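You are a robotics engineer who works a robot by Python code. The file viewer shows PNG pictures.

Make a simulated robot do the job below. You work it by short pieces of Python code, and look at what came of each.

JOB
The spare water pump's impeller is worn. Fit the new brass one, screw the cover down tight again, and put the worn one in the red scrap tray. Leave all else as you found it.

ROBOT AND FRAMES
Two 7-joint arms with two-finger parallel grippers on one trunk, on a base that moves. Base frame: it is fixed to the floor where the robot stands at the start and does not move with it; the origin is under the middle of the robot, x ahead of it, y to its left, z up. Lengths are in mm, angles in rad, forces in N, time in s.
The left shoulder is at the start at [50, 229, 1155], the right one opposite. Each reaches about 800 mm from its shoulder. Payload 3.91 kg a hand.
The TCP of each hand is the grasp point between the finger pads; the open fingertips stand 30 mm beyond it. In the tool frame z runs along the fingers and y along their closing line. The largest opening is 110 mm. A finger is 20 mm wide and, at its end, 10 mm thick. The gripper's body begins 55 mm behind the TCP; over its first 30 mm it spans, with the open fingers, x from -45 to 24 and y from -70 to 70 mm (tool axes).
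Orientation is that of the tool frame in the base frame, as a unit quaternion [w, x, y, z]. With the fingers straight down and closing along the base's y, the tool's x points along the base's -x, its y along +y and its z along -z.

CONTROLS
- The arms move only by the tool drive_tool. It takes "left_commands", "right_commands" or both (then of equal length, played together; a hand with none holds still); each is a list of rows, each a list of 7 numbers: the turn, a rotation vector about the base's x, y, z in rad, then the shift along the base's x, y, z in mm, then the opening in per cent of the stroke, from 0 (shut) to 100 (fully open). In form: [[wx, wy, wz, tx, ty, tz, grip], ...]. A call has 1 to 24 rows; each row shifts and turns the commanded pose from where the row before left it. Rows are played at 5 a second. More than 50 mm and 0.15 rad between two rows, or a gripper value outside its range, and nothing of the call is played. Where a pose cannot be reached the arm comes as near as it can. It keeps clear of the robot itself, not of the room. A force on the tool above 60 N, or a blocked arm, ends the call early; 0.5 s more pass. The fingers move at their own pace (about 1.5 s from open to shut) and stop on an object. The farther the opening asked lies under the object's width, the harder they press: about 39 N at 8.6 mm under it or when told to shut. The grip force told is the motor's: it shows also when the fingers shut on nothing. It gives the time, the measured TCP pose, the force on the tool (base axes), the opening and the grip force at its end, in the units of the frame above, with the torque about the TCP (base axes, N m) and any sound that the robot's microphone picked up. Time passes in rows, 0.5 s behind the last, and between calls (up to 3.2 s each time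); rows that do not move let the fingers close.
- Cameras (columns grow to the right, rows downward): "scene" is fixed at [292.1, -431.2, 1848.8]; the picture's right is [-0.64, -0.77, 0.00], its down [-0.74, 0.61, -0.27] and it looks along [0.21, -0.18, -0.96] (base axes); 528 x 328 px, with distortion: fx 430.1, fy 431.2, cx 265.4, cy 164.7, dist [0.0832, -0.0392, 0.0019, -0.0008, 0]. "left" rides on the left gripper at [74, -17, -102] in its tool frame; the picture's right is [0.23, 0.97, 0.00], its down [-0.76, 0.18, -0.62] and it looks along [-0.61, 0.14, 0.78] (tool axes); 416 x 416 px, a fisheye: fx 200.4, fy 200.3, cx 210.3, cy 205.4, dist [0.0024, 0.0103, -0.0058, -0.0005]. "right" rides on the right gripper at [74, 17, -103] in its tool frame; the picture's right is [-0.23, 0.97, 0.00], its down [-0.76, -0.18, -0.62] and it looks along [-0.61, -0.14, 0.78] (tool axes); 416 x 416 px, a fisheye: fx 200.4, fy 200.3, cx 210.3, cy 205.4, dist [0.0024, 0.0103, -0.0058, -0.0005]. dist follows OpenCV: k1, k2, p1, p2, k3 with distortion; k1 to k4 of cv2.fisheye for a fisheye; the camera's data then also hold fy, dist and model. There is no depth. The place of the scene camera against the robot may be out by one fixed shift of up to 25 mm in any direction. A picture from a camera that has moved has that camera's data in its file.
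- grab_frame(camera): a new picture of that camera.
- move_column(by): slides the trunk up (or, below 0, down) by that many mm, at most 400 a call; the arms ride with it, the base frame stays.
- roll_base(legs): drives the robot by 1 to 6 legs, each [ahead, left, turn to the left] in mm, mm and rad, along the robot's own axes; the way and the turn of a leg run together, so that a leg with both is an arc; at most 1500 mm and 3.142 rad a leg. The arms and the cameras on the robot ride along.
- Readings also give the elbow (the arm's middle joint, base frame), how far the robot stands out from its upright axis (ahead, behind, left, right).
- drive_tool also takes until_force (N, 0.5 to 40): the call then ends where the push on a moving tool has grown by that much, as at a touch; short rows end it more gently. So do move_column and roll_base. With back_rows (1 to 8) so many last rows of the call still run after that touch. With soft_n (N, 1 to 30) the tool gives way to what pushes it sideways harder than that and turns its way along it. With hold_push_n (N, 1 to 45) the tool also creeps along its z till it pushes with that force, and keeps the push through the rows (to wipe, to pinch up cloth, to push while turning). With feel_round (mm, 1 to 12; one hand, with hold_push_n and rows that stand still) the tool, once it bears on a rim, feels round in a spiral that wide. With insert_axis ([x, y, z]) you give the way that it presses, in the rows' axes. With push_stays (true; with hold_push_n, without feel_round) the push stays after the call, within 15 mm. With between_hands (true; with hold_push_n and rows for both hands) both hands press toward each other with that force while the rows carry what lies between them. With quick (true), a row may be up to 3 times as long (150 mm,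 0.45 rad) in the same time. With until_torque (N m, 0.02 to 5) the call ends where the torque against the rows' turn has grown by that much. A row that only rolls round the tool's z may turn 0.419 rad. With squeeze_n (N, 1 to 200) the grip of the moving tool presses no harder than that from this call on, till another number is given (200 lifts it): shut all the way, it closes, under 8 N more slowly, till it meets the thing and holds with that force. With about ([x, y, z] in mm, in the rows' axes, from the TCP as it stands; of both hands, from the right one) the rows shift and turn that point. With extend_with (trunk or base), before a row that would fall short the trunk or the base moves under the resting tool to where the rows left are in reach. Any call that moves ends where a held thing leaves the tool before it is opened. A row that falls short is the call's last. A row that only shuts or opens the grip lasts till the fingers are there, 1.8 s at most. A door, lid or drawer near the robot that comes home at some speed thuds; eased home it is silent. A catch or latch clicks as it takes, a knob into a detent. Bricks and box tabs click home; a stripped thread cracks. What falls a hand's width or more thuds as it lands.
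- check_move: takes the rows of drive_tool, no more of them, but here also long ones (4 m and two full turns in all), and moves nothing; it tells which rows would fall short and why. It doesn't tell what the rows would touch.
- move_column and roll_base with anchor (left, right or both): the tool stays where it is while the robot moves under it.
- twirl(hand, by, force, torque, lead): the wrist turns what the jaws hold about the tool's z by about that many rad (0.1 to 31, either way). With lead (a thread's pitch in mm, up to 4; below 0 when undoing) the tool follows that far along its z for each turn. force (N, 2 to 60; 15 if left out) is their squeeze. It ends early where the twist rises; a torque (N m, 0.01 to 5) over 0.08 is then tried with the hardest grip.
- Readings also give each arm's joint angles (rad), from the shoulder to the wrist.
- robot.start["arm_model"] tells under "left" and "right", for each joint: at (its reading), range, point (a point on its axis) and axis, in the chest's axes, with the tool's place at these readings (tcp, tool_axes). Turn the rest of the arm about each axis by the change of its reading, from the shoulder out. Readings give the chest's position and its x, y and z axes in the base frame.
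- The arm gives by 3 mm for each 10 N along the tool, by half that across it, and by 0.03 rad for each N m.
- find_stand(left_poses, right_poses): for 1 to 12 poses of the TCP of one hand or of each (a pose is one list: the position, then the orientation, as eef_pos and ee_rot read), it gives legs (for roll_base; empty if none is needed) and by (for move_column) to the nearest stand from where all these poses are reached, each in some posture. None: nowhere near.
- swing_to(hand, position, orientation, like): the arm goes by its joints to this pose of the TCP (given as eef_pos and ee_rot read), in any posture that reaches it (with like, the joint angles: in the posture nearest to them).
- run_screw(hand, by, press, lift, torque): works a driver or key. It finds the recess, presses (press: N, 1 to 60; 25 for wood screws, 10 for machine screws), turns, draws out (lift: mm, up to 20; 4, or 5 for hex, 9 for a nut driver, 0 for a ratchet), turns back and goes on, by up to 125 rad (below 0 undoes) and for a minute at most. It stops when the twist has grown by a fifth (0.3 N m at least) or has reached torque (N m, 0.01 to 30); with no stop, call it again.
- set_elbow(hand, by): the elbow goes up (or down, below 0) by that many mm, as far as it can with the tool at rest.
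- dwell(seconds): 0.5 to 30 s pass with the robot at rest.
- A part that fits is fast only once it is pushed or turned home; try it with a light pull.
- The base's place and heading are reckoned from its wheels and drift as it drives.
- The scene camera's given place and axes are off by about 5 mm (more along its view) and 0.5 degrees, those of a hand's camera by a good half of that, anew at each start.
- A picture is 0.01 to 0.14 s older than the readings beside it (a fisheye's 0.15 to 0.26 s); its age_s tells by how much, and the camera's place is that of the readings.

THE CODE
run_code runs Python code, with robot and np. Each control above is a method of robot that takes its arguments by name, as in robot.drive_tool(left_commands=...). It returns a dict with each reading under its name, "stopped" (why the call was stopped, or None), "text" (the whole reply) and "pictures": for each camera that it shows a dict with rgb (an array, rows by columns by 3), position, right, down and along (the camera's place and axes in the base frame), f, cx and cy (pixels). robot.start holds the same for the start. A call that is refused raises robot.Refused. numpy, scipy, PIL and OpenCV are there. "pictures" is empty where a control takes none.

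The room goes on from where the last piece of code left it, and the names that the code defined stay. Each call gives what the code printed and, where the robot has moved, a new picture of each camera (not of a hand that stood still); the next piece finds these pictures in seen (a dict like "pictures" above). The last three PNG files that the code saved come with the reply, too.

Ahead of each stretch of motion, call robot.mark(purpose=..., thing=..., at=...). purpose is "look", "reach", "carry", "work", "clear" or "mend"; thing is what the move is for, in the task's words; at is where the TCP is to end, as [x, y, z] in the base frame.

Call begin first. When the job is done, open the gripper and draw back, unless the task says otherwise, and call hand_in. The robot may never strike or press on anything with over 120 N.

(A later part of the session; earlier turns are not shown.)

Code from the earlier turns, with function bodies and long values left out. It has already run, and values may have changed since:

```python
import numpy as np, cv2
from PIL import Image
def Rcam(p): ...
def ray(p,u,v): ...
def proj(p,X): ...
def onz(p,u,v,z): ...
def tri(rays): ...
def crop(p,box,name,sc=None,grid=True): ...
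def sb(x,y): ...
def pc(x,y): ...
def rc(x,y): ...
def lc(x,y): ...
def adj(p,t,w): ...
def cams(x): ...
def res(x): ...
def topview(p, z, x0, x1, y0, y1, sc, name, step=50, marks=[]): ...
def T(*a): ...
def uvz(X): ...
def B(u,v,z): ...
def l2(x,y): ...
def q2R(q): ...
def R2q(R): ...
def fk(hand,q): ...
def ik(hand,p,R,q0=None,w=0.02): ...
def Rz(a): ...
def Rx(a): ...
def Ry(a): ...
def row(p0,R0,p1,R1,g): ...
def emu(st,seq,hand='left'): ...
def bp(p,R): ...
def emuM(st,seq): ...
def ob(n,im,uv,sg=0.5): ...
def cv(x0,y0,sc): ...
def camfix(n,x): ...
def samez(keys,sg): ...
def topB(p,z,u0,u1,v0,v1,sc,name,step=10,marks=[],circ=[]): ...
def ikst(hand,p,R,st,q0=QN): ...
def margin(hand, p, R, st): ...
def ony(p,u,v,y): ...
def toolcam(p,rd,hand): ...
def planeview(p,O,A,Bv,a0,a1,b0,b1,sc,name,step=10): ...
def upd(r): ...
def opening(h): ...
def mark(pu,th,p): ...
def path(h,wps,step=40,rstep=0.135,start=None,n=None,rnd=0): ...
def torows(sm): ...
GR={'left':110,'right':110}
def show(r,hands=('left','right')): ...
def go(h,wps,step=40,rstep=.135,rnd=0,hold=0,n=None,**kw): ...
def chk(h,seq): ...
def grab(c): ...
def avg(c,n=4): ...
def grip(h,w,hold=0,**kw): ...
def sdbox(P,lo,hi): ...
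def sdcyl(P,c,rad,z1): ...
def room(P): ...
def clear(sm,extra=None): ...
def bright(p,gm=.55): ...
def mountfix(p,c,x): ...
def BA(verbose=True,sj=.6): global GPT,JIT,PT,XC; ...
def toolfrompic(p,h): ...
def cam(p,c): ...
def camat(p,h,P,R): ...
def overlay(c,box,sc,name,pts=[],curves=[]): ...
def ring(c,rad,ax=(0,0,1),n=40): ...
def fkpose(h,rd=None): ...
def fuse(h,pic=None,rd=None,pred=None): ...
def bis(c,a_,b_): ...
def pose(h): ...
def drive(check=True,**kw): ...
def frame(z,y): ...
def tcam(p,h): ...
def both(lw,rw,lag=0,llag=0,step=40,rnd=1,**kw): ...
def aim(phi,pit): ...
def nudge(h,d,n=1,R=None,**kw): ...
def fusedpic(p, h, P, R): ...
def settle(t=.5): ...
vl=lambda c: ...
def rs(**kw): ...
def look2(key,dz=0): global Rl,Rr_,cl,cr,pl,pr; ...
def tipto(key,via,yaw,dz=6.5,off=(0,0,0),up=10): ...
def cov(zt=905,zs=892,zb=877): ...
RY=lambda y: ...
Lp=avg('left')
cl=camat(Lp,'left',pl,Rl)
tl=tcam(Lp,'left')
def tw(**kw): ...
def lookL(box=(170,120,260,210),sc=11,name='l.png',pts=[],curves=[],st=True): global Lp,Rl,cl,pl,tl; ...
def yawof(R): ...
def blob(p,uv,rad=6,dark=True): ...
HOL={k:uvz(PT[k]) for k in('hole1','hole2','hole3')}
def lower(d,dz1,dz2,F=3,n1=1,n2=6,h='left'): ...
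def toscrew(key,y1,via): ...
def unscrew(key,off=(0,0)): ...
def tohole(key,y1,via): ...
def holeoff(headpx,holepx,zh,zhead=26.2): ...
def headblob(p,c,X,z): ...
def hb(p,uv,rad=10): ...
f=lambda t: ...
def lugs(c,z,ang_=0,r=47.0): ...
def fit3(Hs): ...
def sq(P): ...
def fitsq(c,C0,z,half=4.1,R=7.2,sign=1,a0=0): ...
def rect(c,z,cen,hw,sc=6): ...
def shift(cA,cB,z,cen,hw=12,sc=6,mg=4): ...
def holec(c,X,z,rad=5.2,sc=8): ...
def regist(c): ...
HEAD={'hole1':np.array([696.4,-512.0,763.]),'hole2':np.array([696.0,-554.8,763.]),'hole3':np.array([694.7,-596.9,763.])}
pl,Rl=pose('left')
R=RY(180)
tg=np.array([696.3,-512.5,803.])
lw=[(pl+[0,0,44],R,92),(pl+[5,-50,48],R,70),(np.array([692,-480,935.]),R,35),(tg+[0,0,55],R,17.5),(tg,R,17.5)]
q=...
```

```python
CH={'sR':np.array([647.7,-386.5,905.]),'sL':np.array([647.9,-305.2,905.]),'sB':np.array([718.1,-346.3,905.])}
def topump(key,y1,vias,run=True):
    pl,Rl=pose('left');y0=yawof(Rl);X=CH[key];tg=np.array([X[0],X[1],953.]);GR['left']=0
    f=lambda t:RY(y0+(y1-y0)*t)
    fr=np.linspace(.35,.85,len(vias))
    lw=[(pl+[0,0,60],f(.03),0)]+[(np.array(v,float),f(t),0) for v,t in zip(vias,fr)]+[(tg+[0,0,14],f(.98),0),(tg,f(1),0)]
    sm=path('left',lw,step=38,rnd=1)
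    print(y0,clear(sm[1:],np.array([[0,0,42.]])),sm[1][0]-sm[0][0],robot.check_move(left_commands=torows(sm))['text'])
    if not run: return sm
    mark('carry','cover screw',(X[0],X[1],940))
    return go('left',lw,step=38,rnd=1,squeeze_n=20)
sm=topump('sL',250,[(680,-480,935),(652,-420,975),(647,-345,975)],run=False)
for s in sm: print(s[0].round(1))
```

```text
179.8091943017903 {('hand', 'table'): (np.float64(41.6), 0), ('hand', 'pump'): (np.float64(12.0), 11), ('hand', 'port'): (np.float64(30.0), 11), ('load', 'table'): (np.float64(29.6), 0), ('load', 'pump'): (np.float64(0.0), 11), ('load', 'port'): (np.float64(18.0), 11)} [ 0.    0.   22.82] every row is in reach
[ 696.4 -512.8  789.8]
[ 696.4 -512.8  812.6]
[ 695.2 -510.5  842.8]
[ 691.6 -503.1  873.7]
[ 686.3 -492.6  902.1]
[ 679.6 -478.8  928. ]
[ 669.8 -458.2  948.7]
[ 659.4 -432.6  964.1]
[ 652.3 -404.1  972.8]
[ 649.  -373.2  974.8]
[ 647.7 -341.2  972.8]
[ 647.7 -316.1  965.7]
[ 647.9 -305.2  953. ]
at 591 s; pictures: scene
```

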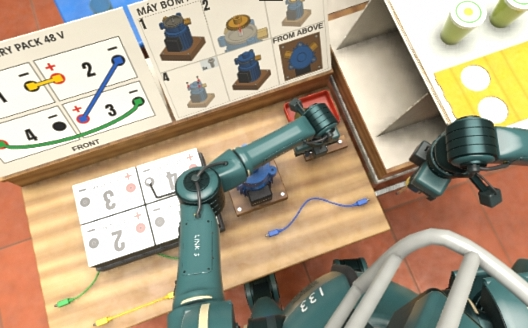

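```python
r=topump('sL',250,[(680,-480,935),(652,-420,975),(647,-345,975)])
lookL(box=(185,140,245,200),sc=16,pts=[CH['sL']])
print(holec(cl,CH['sL'],905))
```

```text
179.8091943017903 {('hand', 'table'): (np.float64(41.6), 0), ('hand', 'pump'): (np.float64(12.0), 11), ('hand', 'port'): (np.float64(30.0), 11), ('load', 'table'): (np.float64(29.6), 0), ('load', 'pump'): (np.float64(0.0), 11), ('load', 'port'): (np.float64(18.0), 11)} [ 0.    0.   22.82] every row is in reach
left uvz [ 647.83 -304.77  952.16] zax [0.004, -0.0, -1.0] xax [0.341, 0.94, 0.001] F [-0.38  0.18 -0.2 ] T [ 0.03 -0.01 -0.01] open 9.8 19.6 q [1.314, 0.778, -1.312, 2.101, -1.696, 1.728, 2.717]
clock: 593.7 | left joints allow a turn about the tool's z of: [5.585, -0.349] | chest position: [104.9, -438.5, 1151.1] | stops so far: 2
left at [ 647.87 -304.9   952.58] [ 0.  0. -1.]
(array([ 647.92, -306.41]), np.float32(6.688182))
at 594 s; pictures: scene, left, l.png
```

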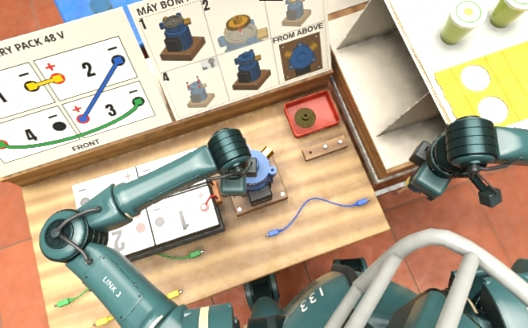

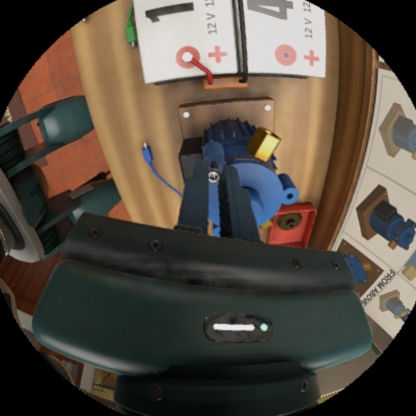

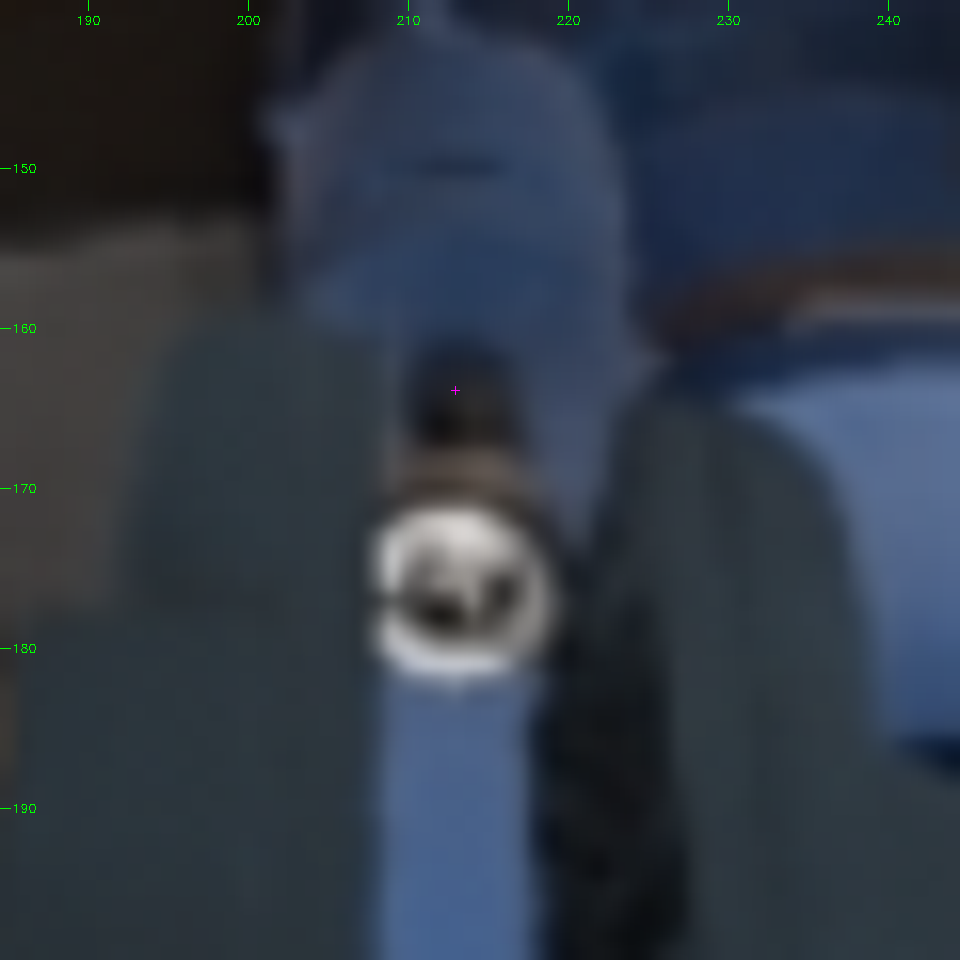

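```python
def circ(C,r,R=np.eye(3),n=40):
    a=np.linspace(0,2*np.pi,n);return np.array(C)+np.c_[r*np.cos(a),r*np.sin(a),0*a]@R.T
def insview(H,headpx=(213.5,176.5),zh=26.3,gam=.6,name='l.png'):
    hd=onz(tl,*headpx,zh);c2=dict(cl);c2['rgb']=(255*(cl['rgb']/255.)**gam).astype(np.uint8)
    W=lambda z:pl+Rl@np.array([hd[0],hd[1],z])
    bx=np.array((198,152,230,186))
    crop(c2,bx,'a.png',sc=20);a=np.array(Image.open('a.png'))
    overlay(c2,bx,20,'a.png',[],[circ(H,3.25),circ(W(zh),4.75,Rl),circ(W(zh+15.7),2.5,Rl)]);b=np.array(Image.open('a.png'))
    import os;os.remove('a.png');Image.fromarray(np.hstack([a,b])).save(name)
    print('head tool',hd,'tip',W(zh+15.7),'hole',H,'d',H-W(zh+15.7));return H-W(zh+15.7)
H=onz(cl,213.4,164.2,905);d=insview(H,(213.3,176.6))
```

```text
head tool [-0.25 -0.07 26.3 ] tip [ 647.89 -305.07  910.58] hole [ 648.2  -305.51  905.  ] d [ 0.31 -0.44 -5.58]
at 594 s; pictures: l.png
```

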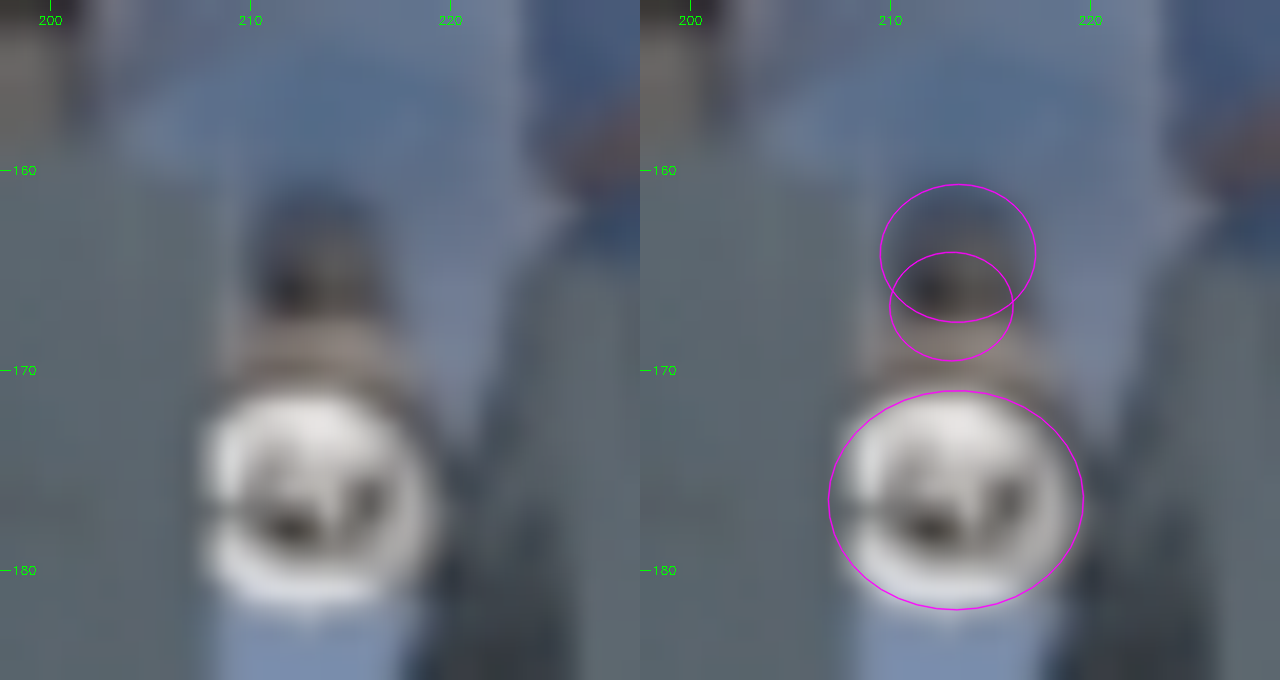

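```python
r=lower((0.3,-0.25),3,12,F=3,n1=1,n2=6)
print(r['stopped'])
lookL(box=(185,140,245,200),sc=16,pts=[CH['sL']])
```

```text
left uvz [ 648.01 -304.52  939.44] zax [0.006, 0.001, -1.0] xax [0.343, 0.939, 0.003] F [0.4  0.36 0.6 ] T [-0.01 -0.01 -0.02] open 9.8 20.1 q [1.312, 0.782, -1.351, 2.098, -1.717, 1.693, 2.71]
clock: 596.2 | left joints allow a turn about the tool's z of: [5.585, -0.349] | chest position: [103.8, -438.8, 1151.8] | stops so far: 2 | stopped in row 7 (left hand): the force on the tool changed by as much as was asked; the commanded pose now lies on the row's line, as far along as the tool got
stopped in row 7 (left hand): the force on the tool changed by as much as was asked; the commanded pose now lies on the row's line, as far along as the tool got
left at [ 648.1  -304.93  939.92] [ 0.01  0.   -1.  ]
at 597 s; pictures: scene, left, l.png
```

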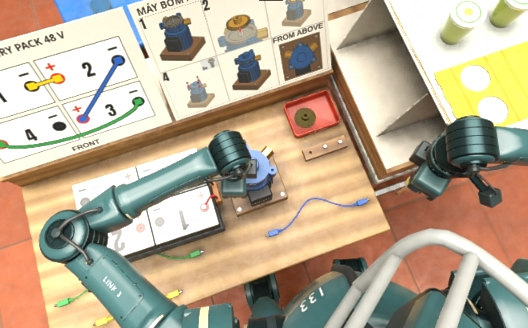

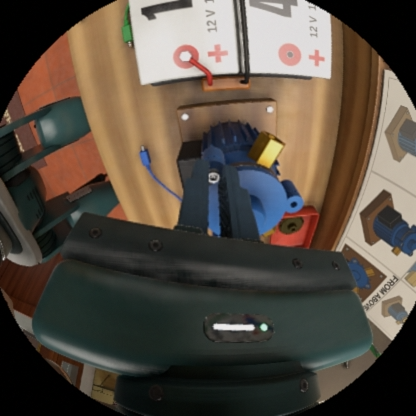

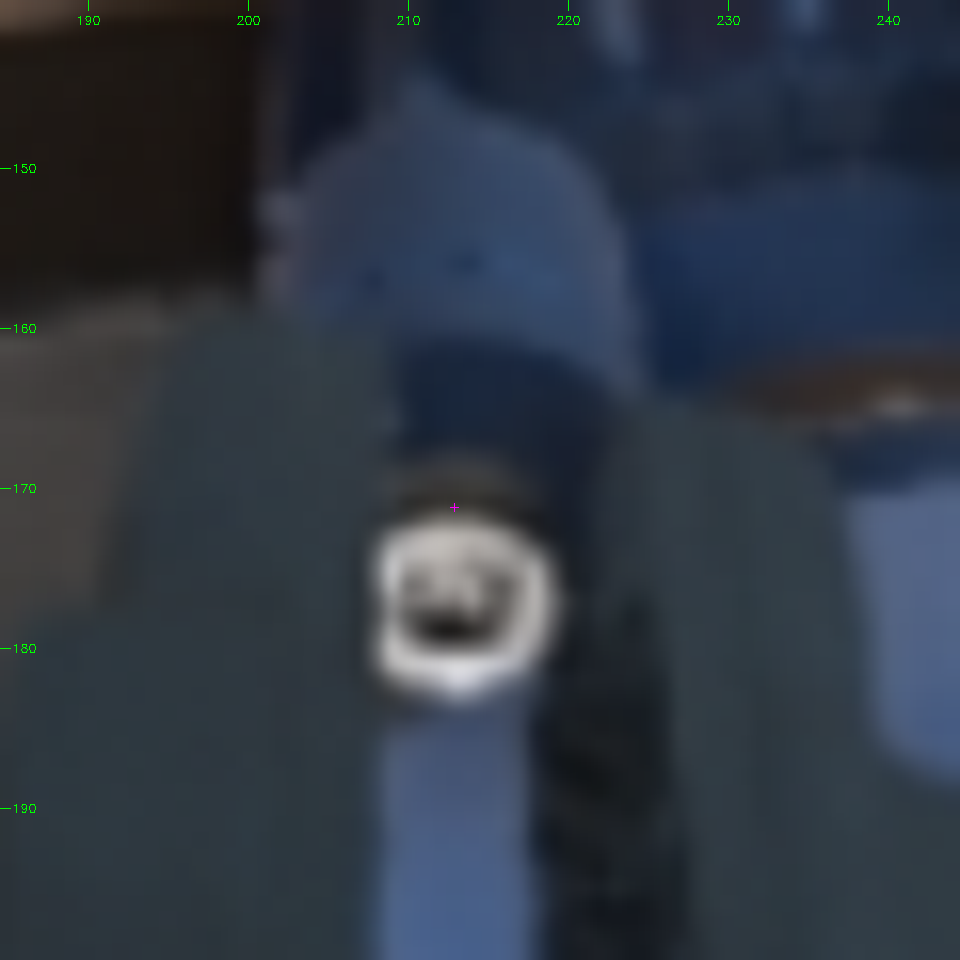

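```python
mark('work','cover screw',(648,-305,937))
r=tw(by=20,force=15,lead=0.9)
print(r['text'])
lookL(box=(185,140,245,200),sc=16,pts=[CH['sL']+[0,0,4],CH['sL']+[0,0,8.6]])
```

```text
left uvz [ 647.68 -305.37  937.44] zax [0.008, -0.008, -1.0] xax [-0.998, -0.057, -0.008] F [ 0.49 -0.78  0.4 ] T [ 0.02  0.01 -0.01] open 17.7 0.1 q [1.229, 0.773, -1.264, 2.101, -1.758, 1.737, -1.609]
clock: 651.0 | left_mean force: [0.02, -0.02, -0.14] | right_mean force: [0.03, 0.03, -0.88] | chest position: [103.8, -438.8, 1151.9] | stops so far: 2 | fingers rolled: 20.001 | strokes: 7
clock: 651.0
left_eef_pos: [508.3, -503.6, 937.3]
left_ee_rot: [0.003, 0.141, 0.99, -0.005]
left_contact_force: [0.2, -0.9, 0.4]
left_mean force: [0.02, -0.02, -0.14]
left_ft_torque: [0.02, 0.0, -0.01]
left_opening: 17.7
left_finger_force: 0.1
left_joint angles: [1.229, 0.773, -1.264, 2.101, -1.758, 1.737, -1.609]
left_elbow: [562.5, -207.5, 1077.0]
right_eef_pos: [262.3, -759.7, 1066.2]
right_ee_rot: [-0.001, -0.133, 0.991, -0.001]
right_contact_force: [-0.2, -0.6, -1.0]
right_mean force: [0.03, 0.03, -0.88]
right_ft_torque: [-0.01, 0.0, 0.03]
right_opening: 29.1
right_finger_force: 39.4
right_joint angles: [1.712, 0.988, -1.293, 2.342, -1.232, 1.796, -2.548]
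right_elbow: [56.0, -966.9, 1182.7]
trunk travel left (down, up): [-372.0, 131.0]
robot x, y, heading: [104.7, -442.1, -0.538]
stands out: [428.0, 295.0, 498.0, 541.0]
chest position: [103.8, -438.8, 1151.9]
chest axes: [[0.856, -0.5169, 0.0], [0.5169, 0.856, 0.0], [0.0, 0.0, 1.0]]
stops so far: 2
fingers rolled: 20.001
strokes: 7
left at [ 648.26 -305.37  937.48] [ 0.01 -0.01 -1.  ]
at 652 s; pictures: scene, left, l.png
```

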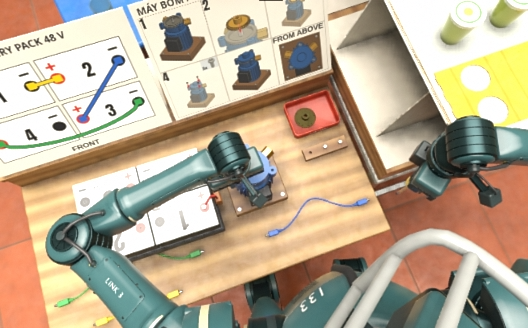

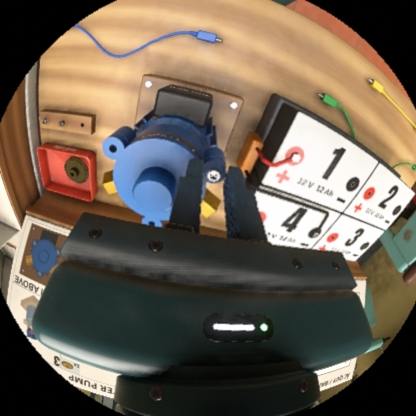

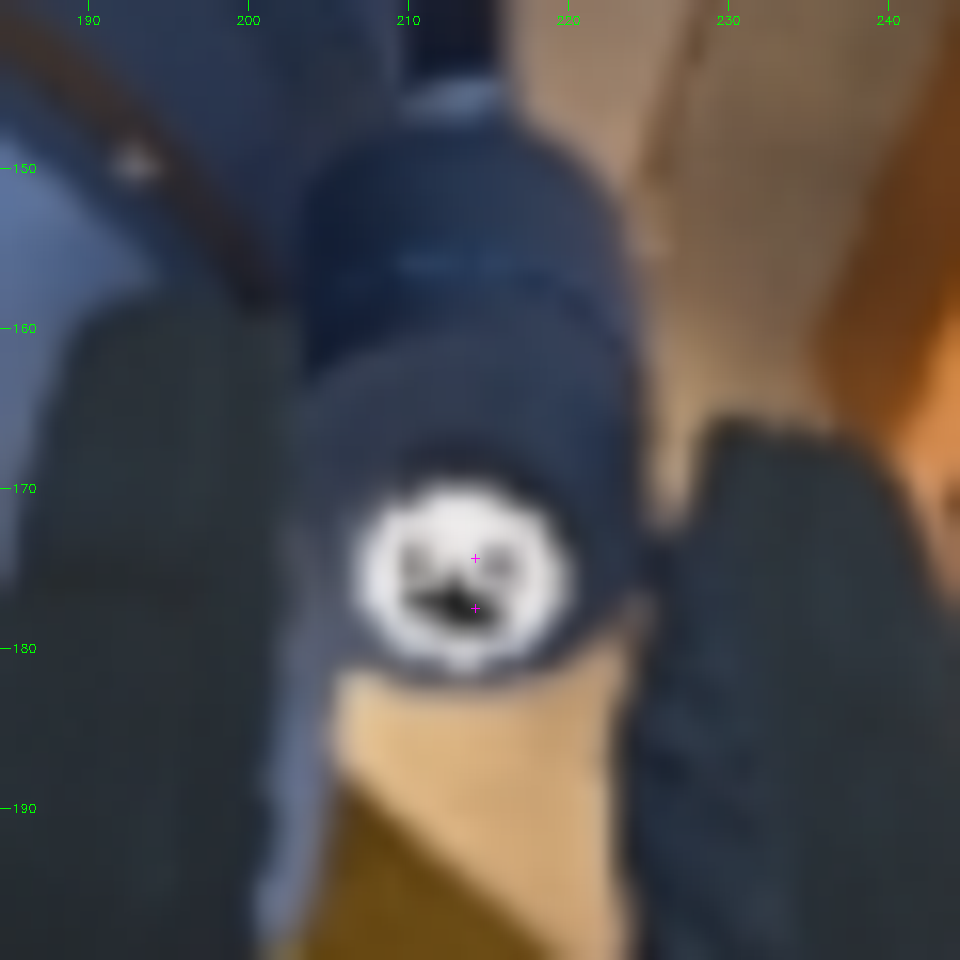

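```python
HEAD['hole2']=np.array([695.8,-555.6,763.5])
def toblock(key,y1,vias,run=True,rstep=.135):
    pl,Rl=pose('left');y0=yawof(Rl);y0=y0-360 if y0>330 else y0;H=HEAD[key];tg=np.array([H[0],H[1],803.])
    f=lambda t:RY(y0+(y1-y0)*t);fr=np.linspace(.3,.75,len(vias))
    lw=[(pl+[0,0,42],f(.03),17.5)]+[(np.array(v,float),f(t),17.5) for v,t in zip(vias,fr)]+[(tg+[0,3,60],f(.98),17.5),(tg,f(1),17.5)]
    sm=path('left',lw,step=38,rnd=1,rstep=rstep)
    print(y0,clear(sm[1:]),sm[1][0]-sm[0][0],len(sm),robot.check_move(left_commands=torows(sm)[:24])['text'])
    if not run: return sm
    mark('reach','cover screw',(H[0],H[1],789.5))
    return go('left',lw,step=38,rnd=1,rstep=rstep)
sm=toblock('hole2',0,[(655,-400,978),(685,-520,935)],run=False)
for s in sm: print(s[0].round(1))
```

```text
3.262000477773733 {('hand', 'pump'): (np.float64(8.4), 0), ('hand', 'port'): (np.float64(34.0), 0), ('hand', 'box'): (np.float64(50.4), 11), ('hand', 'table'): (np.float64(32.0), 11)} [ 0.26 -3.39 19.71] 13 every row is in reach
[ 647.7 -305.4  937.4]
[ 647.9 -308.8  957.2]
[ 649.2 -324.8  973.3]
[ 651.6 -355.9  978.7]
[ 655.6 -392.2  975.8]
[ 662.1 -427.2  967.6]
[ 670.3 -461.3  956. ]
[ 678.6 -494.   942.4]
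[ 685.7 -520.7  922. ]
[ 691.2 -538.9  892.3]
[ 694.7 -549.9  857.7]
[ 695.8 -554.4  826.1]
[ 695.8 -555.6  803. ]
at 652 s; pictures: scene
```

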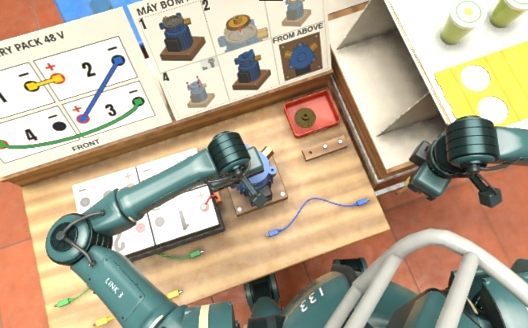

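```python
r=toblock('hole2',0,[(655,-400,978),(685,-520,935)])
lookL(box=(185,140,245,200),sc=16,pts=[HEAD['hole2'],HOL['hole2']])
q=hb(Lp,proj(cl,HEAD['hole2'])[0],rad=9);print(q,onz(cl,*q,763.2))
```

```text
3.262000477773733 {('hand', 'pump'): (np.float64(8.4), 0), ('hand', 'port'): (np.float64(34.0), 0), ('hand', 'box'): (np.float64(50.4), 11), ('hand', 'table'): (np.float64(32.0), 11)} [ 0.26 -3.39 19.71] 13 every row is in reach
left uvz [ 696.71 -555.51  801.9 ] zax [-0.0, 0.001, -1.0] xax [-1.0, -0.001, 0.0] F [-0.44  0.06 -1.  ] T [-0.01 -0.   -0.01] open 17.7 0.0 q [1.229, -0.103, -1.593, 1.009, -1.869, 1.405, -1.798]
clock: 654.4 | left joints allow a turn about the tool's z of: [1.222, -5.061] | chest position: [104.3, -437.9, 1150.0] | stops so far: 2
left at [ 697.31 -555.39  801.69] [-0.  0. -1.]
[213.28 167.59] [ 696.39 -555.6   763.2 ]
at 655 s; pictures: scene, left, l.png
```

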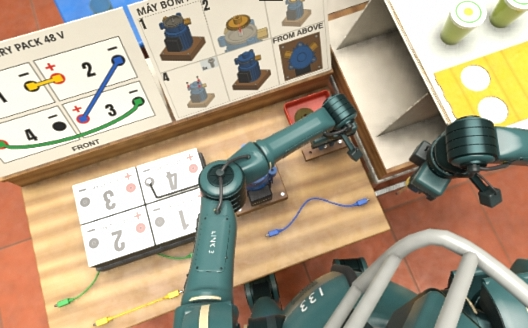

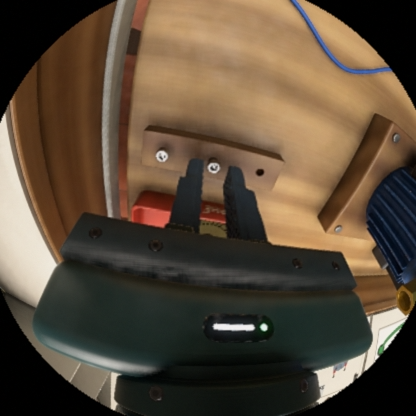

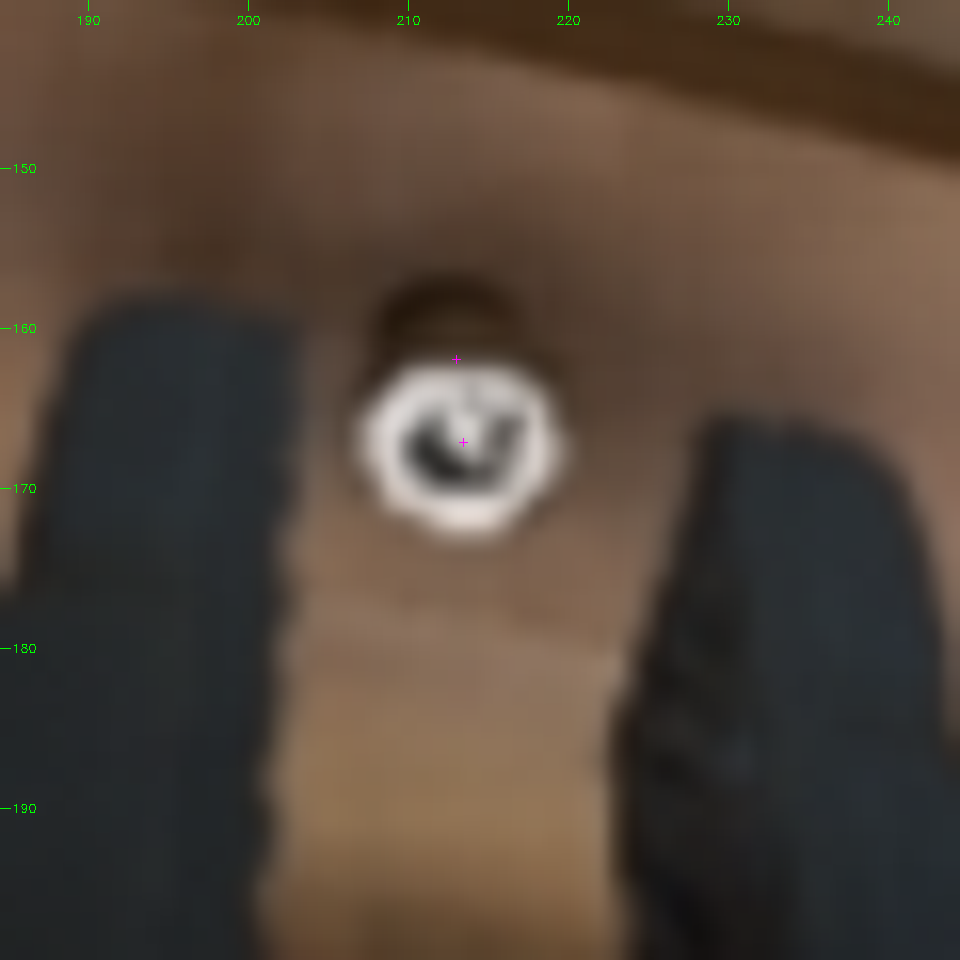

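```python
r=lower((-1.0,-0.2),pl[2]-789.5-6,6,F=3,n1=1,n2=2)
r=grip('left',0,squeeze_n=20);GR['left']=0
lookL(box=(185,150,245,210),sc=16)
d=insview(HOL['hole2'])
```

```text
left uvz [ 695.89 -554.66  790.22] zax [0.001, 0.0, -1.0] xax [-1.0, -0.003, -0.001] F [0.09 0.03 0.3 ] T [-0.02 -0.03  0.02] open 17.7 0.1 q [1.211, -0.106, -1.604, 0.993, -1.88, 1.384, -1.801]
clock: 656.0 | left joints allow a turn about the tool's z of: [1.222, -5.061] | chest position: [104.4, -437.8, 1150.0] | stops so far: 2
left uvz [ 695.91 -554.35  790.39] zax [0.001, 0.0, -1.0] xax [-1.0, -0.003, -0.001] F [1.23 0.43 0.6 ] T [-0.05 -0.05  0.  ] open 9.6 19.7 q [1.211, -0.106, -1.604, 0.993, -1.878, 1.384, -1.801]
clock: 657.0 | left_mean force: [0.11, 0.0, -0.11] | right_mean force: [0.08, -0.08, -0.79] | left joints allow a turn about the tool's z of: [1.222, -5.061] | chest position: [104.4, -437.8, 1150.0] | stops so far: 2
left at [ 696.4  -554.58  790.46] [ 0. -0. -1.]
head tool [-0.14  0.05 26.3 ] tip [ 696.58 -554.53  748.46] hole [ 695.09 -556.05  755.84] d [-1.49 -1.52  7.39]
at 658 s; pictures: scene, left, l.png
```

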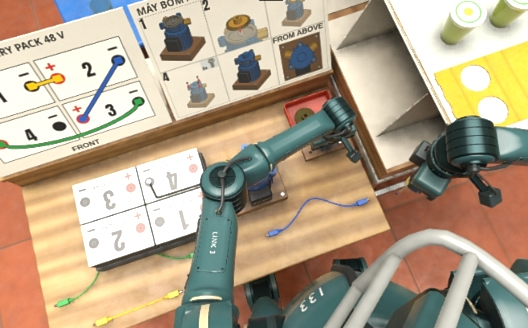

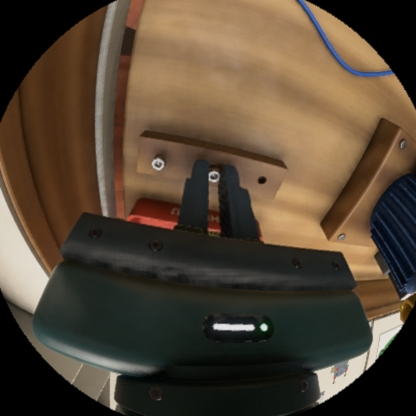

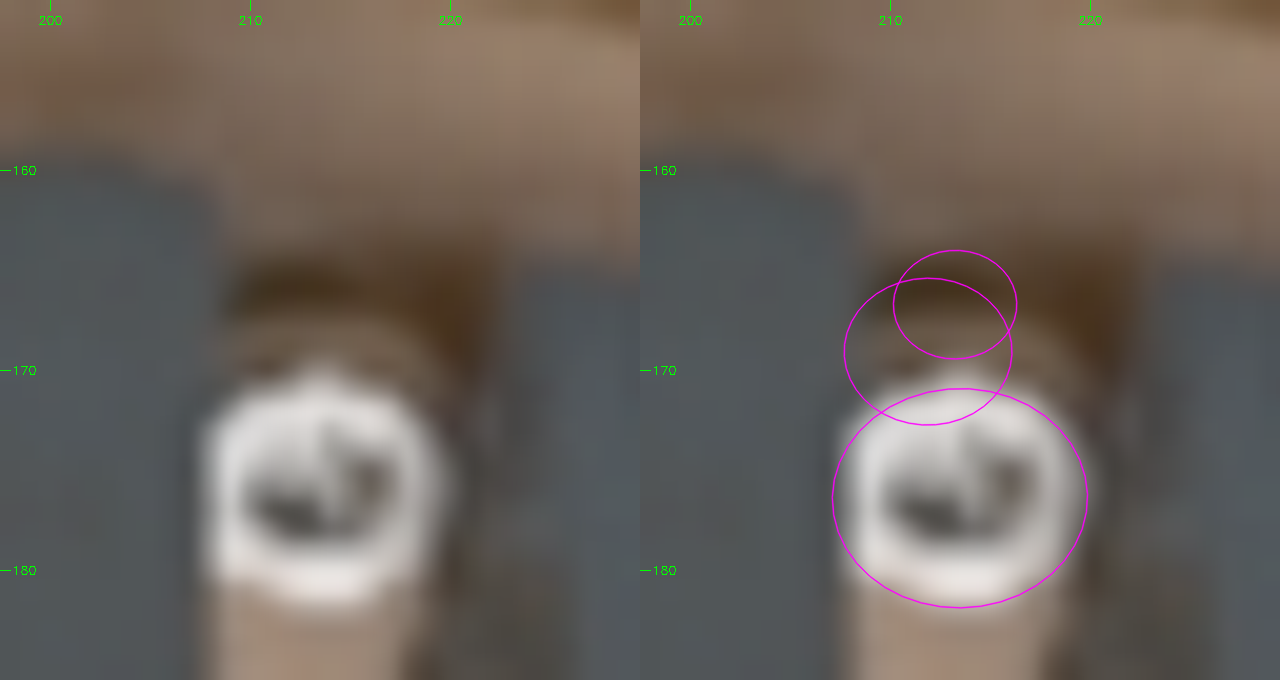

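```python
_y=yawof
def yawof(R):
    y=_y(R);return y-360 if y>340 else y
r=topump('sB',90,[(703,-515,915),(716,-440,965),(720,-385,972)])
lookL(box=(185,140,245,200),sc=16,pts=[CH['sB']])
d=insview(CH['sB'],(213.5,176.0),27)
```

```text
0.17405795850821296 {('hand', 'table'): (np.float64(43.1), 0), ('hand', 'box'): (np.float64(51.2), 0), ('load', 'table'): (np.float64(31.1), 0), ('hand', 'pump'): (np.float64(12.0), 13), ('hand', 'port'): (np.float64(30.0), 13), ('load', 'port'): (np.float64(18.0), 13), ('load', 'pump'): (np.float64(0.0), 13)} [ 0.    0.   23.71] every row is in reach
left uvz [ 718.05 -346.99  952.61] zax [0.003, 0.001, -1.0] xax [-0.0, -1.0, -0.001] F [ 0.29 -0.53 -0.1 ] T [-0.02  0.    0.02] open 9.6 20.1 q [1.344, 0.588, -1.307, 1.759, -1.737, 1.738, -0.236]
clock: 660.8 | left joints allow a turn about the tool's z of: [2.793, -3.316] | chest position: [104.7, -438.4, 1150.6] | stops so far: 2
left at [ 718.47 -346.94  953.24] [ 0.  0. -1.]
head tool [-0.11  0.05 27.  ] tip [ 718.56 -346.78  910.54] hole [ 718.1 -346.3  905. ] d [-0.46  0.48 -5.54]
at 661 s; pictures: scene, left, l.png
```

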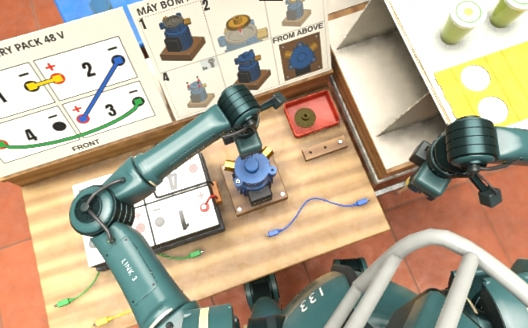

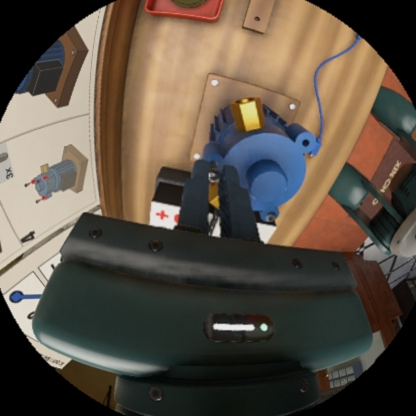

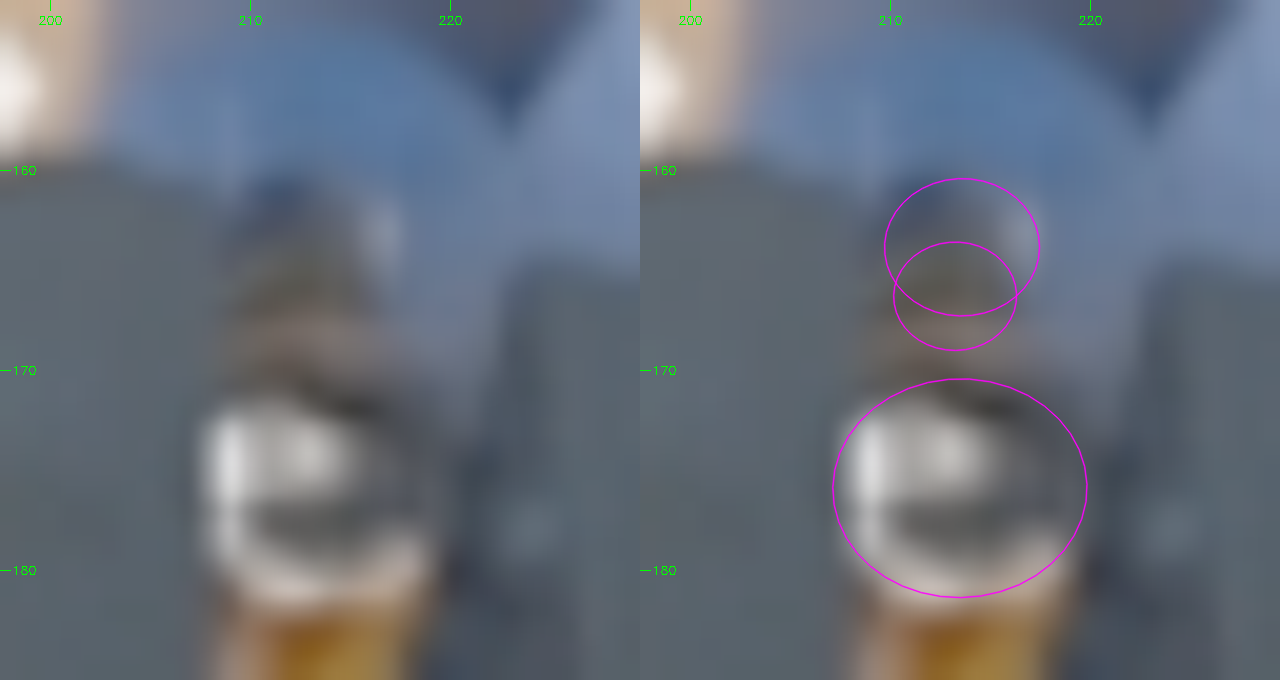

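```python
r=lower((-0.35,0.45),3,12,F=3,n1=1,n2=6)
print(r['stopped'])
z=pose('left')[0][2];print(z)
if 938.3<z<941.8:
    mark('work','cover screw',(718.1,-346.3,937.5))
    r=tw(by=20,force=15,lead=0.9)
lookL(box=(185,140,245,200),sc=16,pts=[CH['sB']+[0,0,4],CH['sB']+[0,0,8.6]],curves=[circ(CH['sB'],9.3)])
```

```text
left uvz [ 717.57 -346.85  939.41] zax [0.005, 0.002, -1.0] xax [-0.003, -1.0, -0.002] F [ 3.16 -1.43  0.4 ] T [ 0.   -0.09 -0.01] open 9.5 20.0 q [1.323, 0.593, -1.321, 1.761, -1.759, 1.714, -0.243]
clock: 663.3 | left joints allow a turn about the tool's z of: [2.793, -3.316] | chest position: [104.9, -438.6, 1150.6] | stops so far: 2 | stopped in row 7 (left hand): the force on the tool changed by as much as was asked; the commanded pose now lies on the row's line, as far along as the tool got
stopped in row 7 (left hand): the force on the tool changed by as much as was asked; the commanded pose now lies on the row's line, as far along as the tool got
939.4149634324925
left uvz [ 718.61 -346.05  936.27] zax [0.004, -0.003, -1.0] xax [-0.919, -0.393, -0.003] F [-0.16  0.16 -0.2 ] T [ 0.02  0.01 -0.02] open 16.7 0.1 q [1.346, 0.602, -1.36, 1.759, -1.742, 1.681, -1.407]
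clock: 727.2 | left_mean force: [0.03, 0.0, -0.06] | right_mean force: [0.09, 0.07, -0.94] | chest position: [104.7, -438.4, 1150.6] | stops so far: 2 | fingers rolled: 20.001 | strokes: 8
left at [ 718.75 -346.12  936.51] [ 0. -0. -1.]
at 728 s; pictures: scene, left, l.png
```

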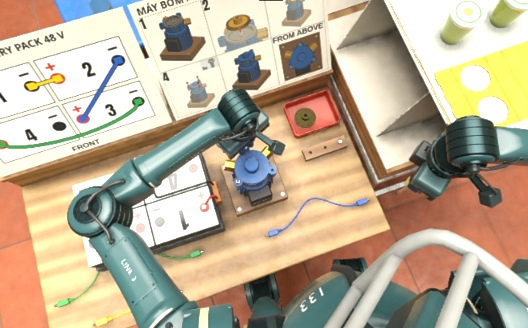

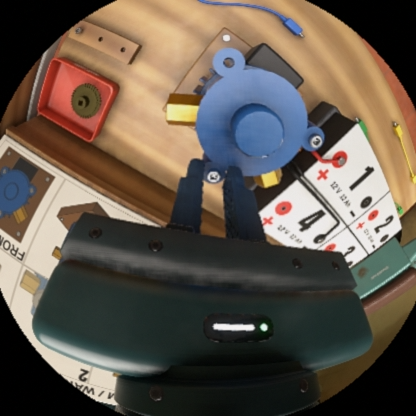

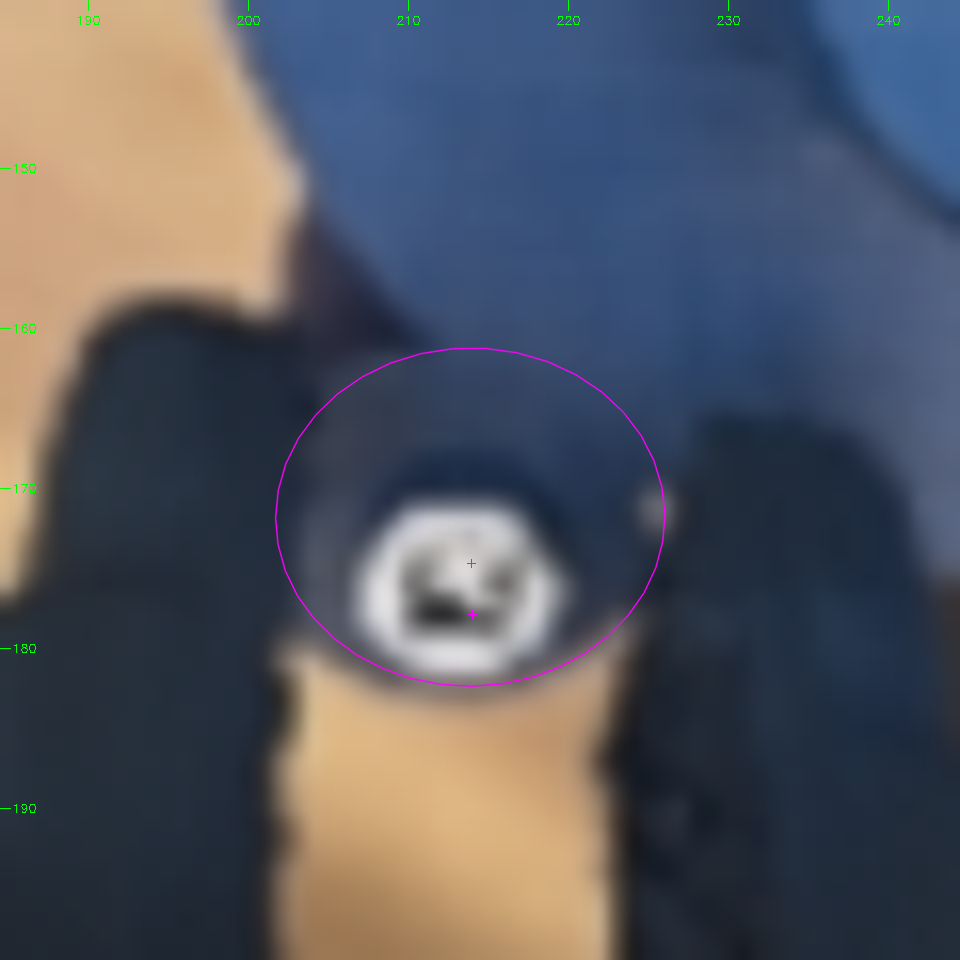

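```python
q=proj(cl,CH['sR'])[0].round().astype(int);bx=np.array((q[0]-20,q[1]-20,q[0]+20,q[1]+20))
overlay(cl,bx,16,'a.png',[CH['sR']],[circ(CH['sR'],9.3)])
q=proj(cl,CH['sL'])[0].round().astype(int);bx=np.array((q[0]-20,q[1]-20,q[0]+20,q[1]+20))
overlay(cl,bx,16,'b.png',[CH['sL']+[0,0,4],CH['sL']+[0,0,8.6]],[circ(CH['sL'],9.3)])
Image.fromarray(np.hstack([np.array(Image.open('a.png')),np.array(Image.open('b.png'))])).save('two.png')
import os;os.remove('a.png');os.remove('b.png')
print(holec(cl,CH['sR'],905))
HEAD['hole3']=np.array([694.9,-597.2,763.5])
pl,Rl=pose('left');y0=yawof(Rl);y1=262;f=lambda t:RY(y0+(y1-y0)*t);tg=np.array([694.9,-597.2,803.])
lw=[(pl+[0,0,42],f(.06),17.5),(np.array([712,-410,980]),f(.35),17.5),(np.array([703,-480,962]),f(.65),17.5),(np.array([697,-555,925]),f(.9),17.5),(tg+[0,4,60],f(1),17.5),(tg,f(1),17.5)]
sm=path('left',lw,step=38,rnd=1,rstep=.27)
print(clear(sm[1:]),len(sm),robot.check_move(left_commands=torows(sm)[:24])['text'])
for s in sm: print(s[0].round(1),round(yawof(s[1])))
print(np.abs(np.array(torows(sm))).max(0))
```

```text
(array([ 648.31, -386.73]), np.float32(7.041014))
{('hand', 'pump'): (np.float64(15.0), 0), ('hand', 'port'): (np.float64(33.0), 0), ('hand', 'box'): (np.float64(10.7), 18), ('hand', 'table'): (np.float64(32.0), 18)} 20 every row is in reach
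[ 718.6 -346.1  936.3] 23
[ 718.5 -347.3  956.1] 29
[ 717.9 -353.4  972.6] 43
[ 716.6 -365.1  978.8] 58
[ 715.2 -379.1  979.2] 73
[ 713.8 -393.   979.5] 88
[ 712.2 -407.1  979.1] 103
[ 710.5 -421.6  976.8] 119
[ 708.6 -436.3  973.2] 134
[ 706.7 -451.   969.4] 149
[ 704.8 -465.8  965.6] 164
[ 703.  -481.7  960.3] 179
[ 701.4 -499.7  952.3] 194
[ 699.9 -518.7  942.9] 209
[ 698.4 -537.6  933.1] 224
[ 697.  -556.8  917.2] 239
[ 695.9 -575.6  890.6] 251
[ 695.1 -589.8  857.3] 262
[ 694.9 -595.7  826.1] 262
[ 694.9 -597.2  803. ] 262
[ 0.    0.    0.26  7.76 17.55 33.26 15.91]
at 728 s; pictures: scene, two.png
```

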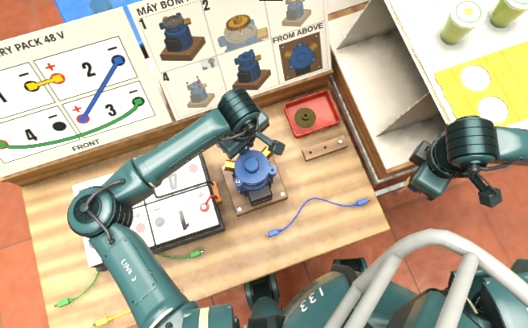

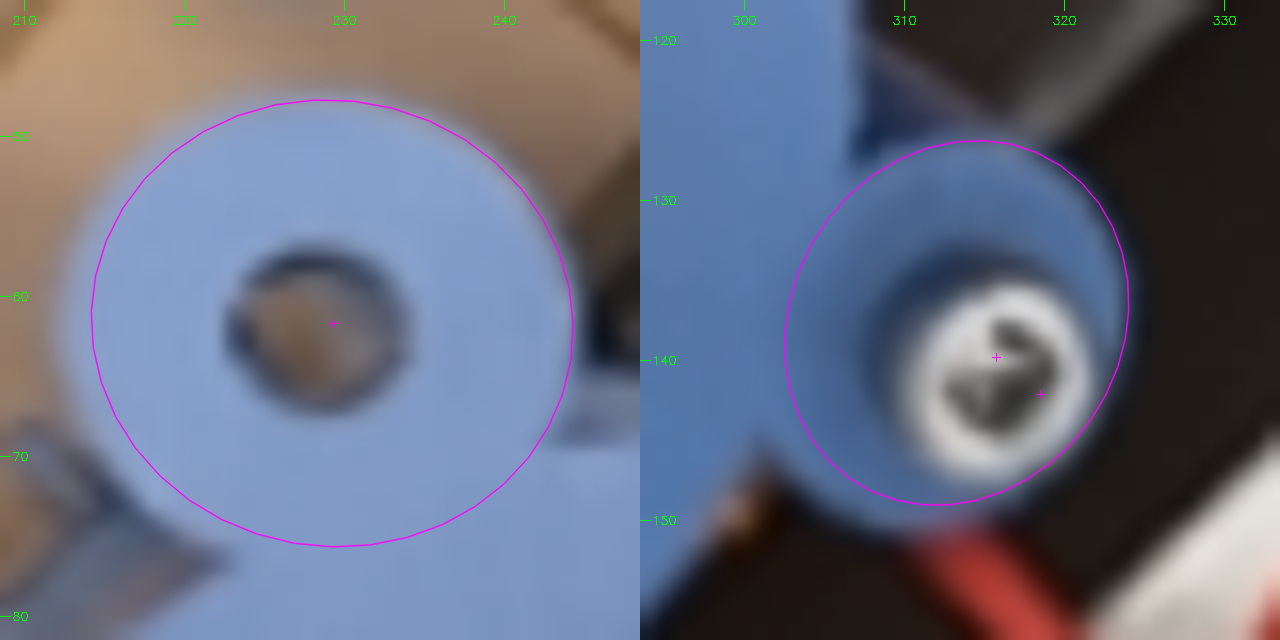

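```python
mark('reach','cover screw',(694.9,-597.2,789.5))
try:
    r=go('left',lw,step=38,rnd=1,rstep=.27)
except robot.Refused as e:
    print('refused',e)
    r=None
if r is not None:
    lookL(box=(185,140,245,200),sc=16,pts=[HEAD['hole3'],HOL['hole3']])
    q=hb(Lp,proj(cl,HEAD['hole3'])[0],rad=9);print(q,onz(cl,*q,763.5))
```

```text
refused row 2 steps farther than a row can; nothing moved
at 728 s; pictures: scene
```

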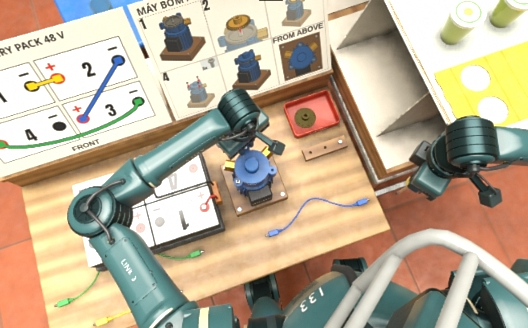

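```python
r=go('left',lw,step=38,rnd=1,rstep=.27,quick=True)
lookL(box=(185,140,245,200),sc=16,pts=[HEAD['hole3'],HOL['hole3']])
q=hb(Lp,proj(cl,HEAD['hole3'])[0],rad=9);print(q,onz(cl,*q,763.5))
```

```text
left uvz [ 694.82 -597.28  802.52] zax [0.002, -0.003, -1.0] xax [0.141, 0.99, -0.002] F [-0.57  0.12  0.1 ] T [-0.02  0.02  0.  ] open 16.7 0.1 q [1.161, -0.279, -1.44, 0.766, -2.021, 1.449, 2.677]
clock: 732.1 | left joints allow a turn about the tool's z of: [5.585, -0.349] | chest position: [104.7, -437.0, 1150.9] | stops so far: 2
left at [ 694.73 -597.28  802.53] [ 0. -0. -1.]
[216.11 164.39] [ 696.71 -593.69  763.5 ]
at 733 s; pictures: scene, left, l.png
```

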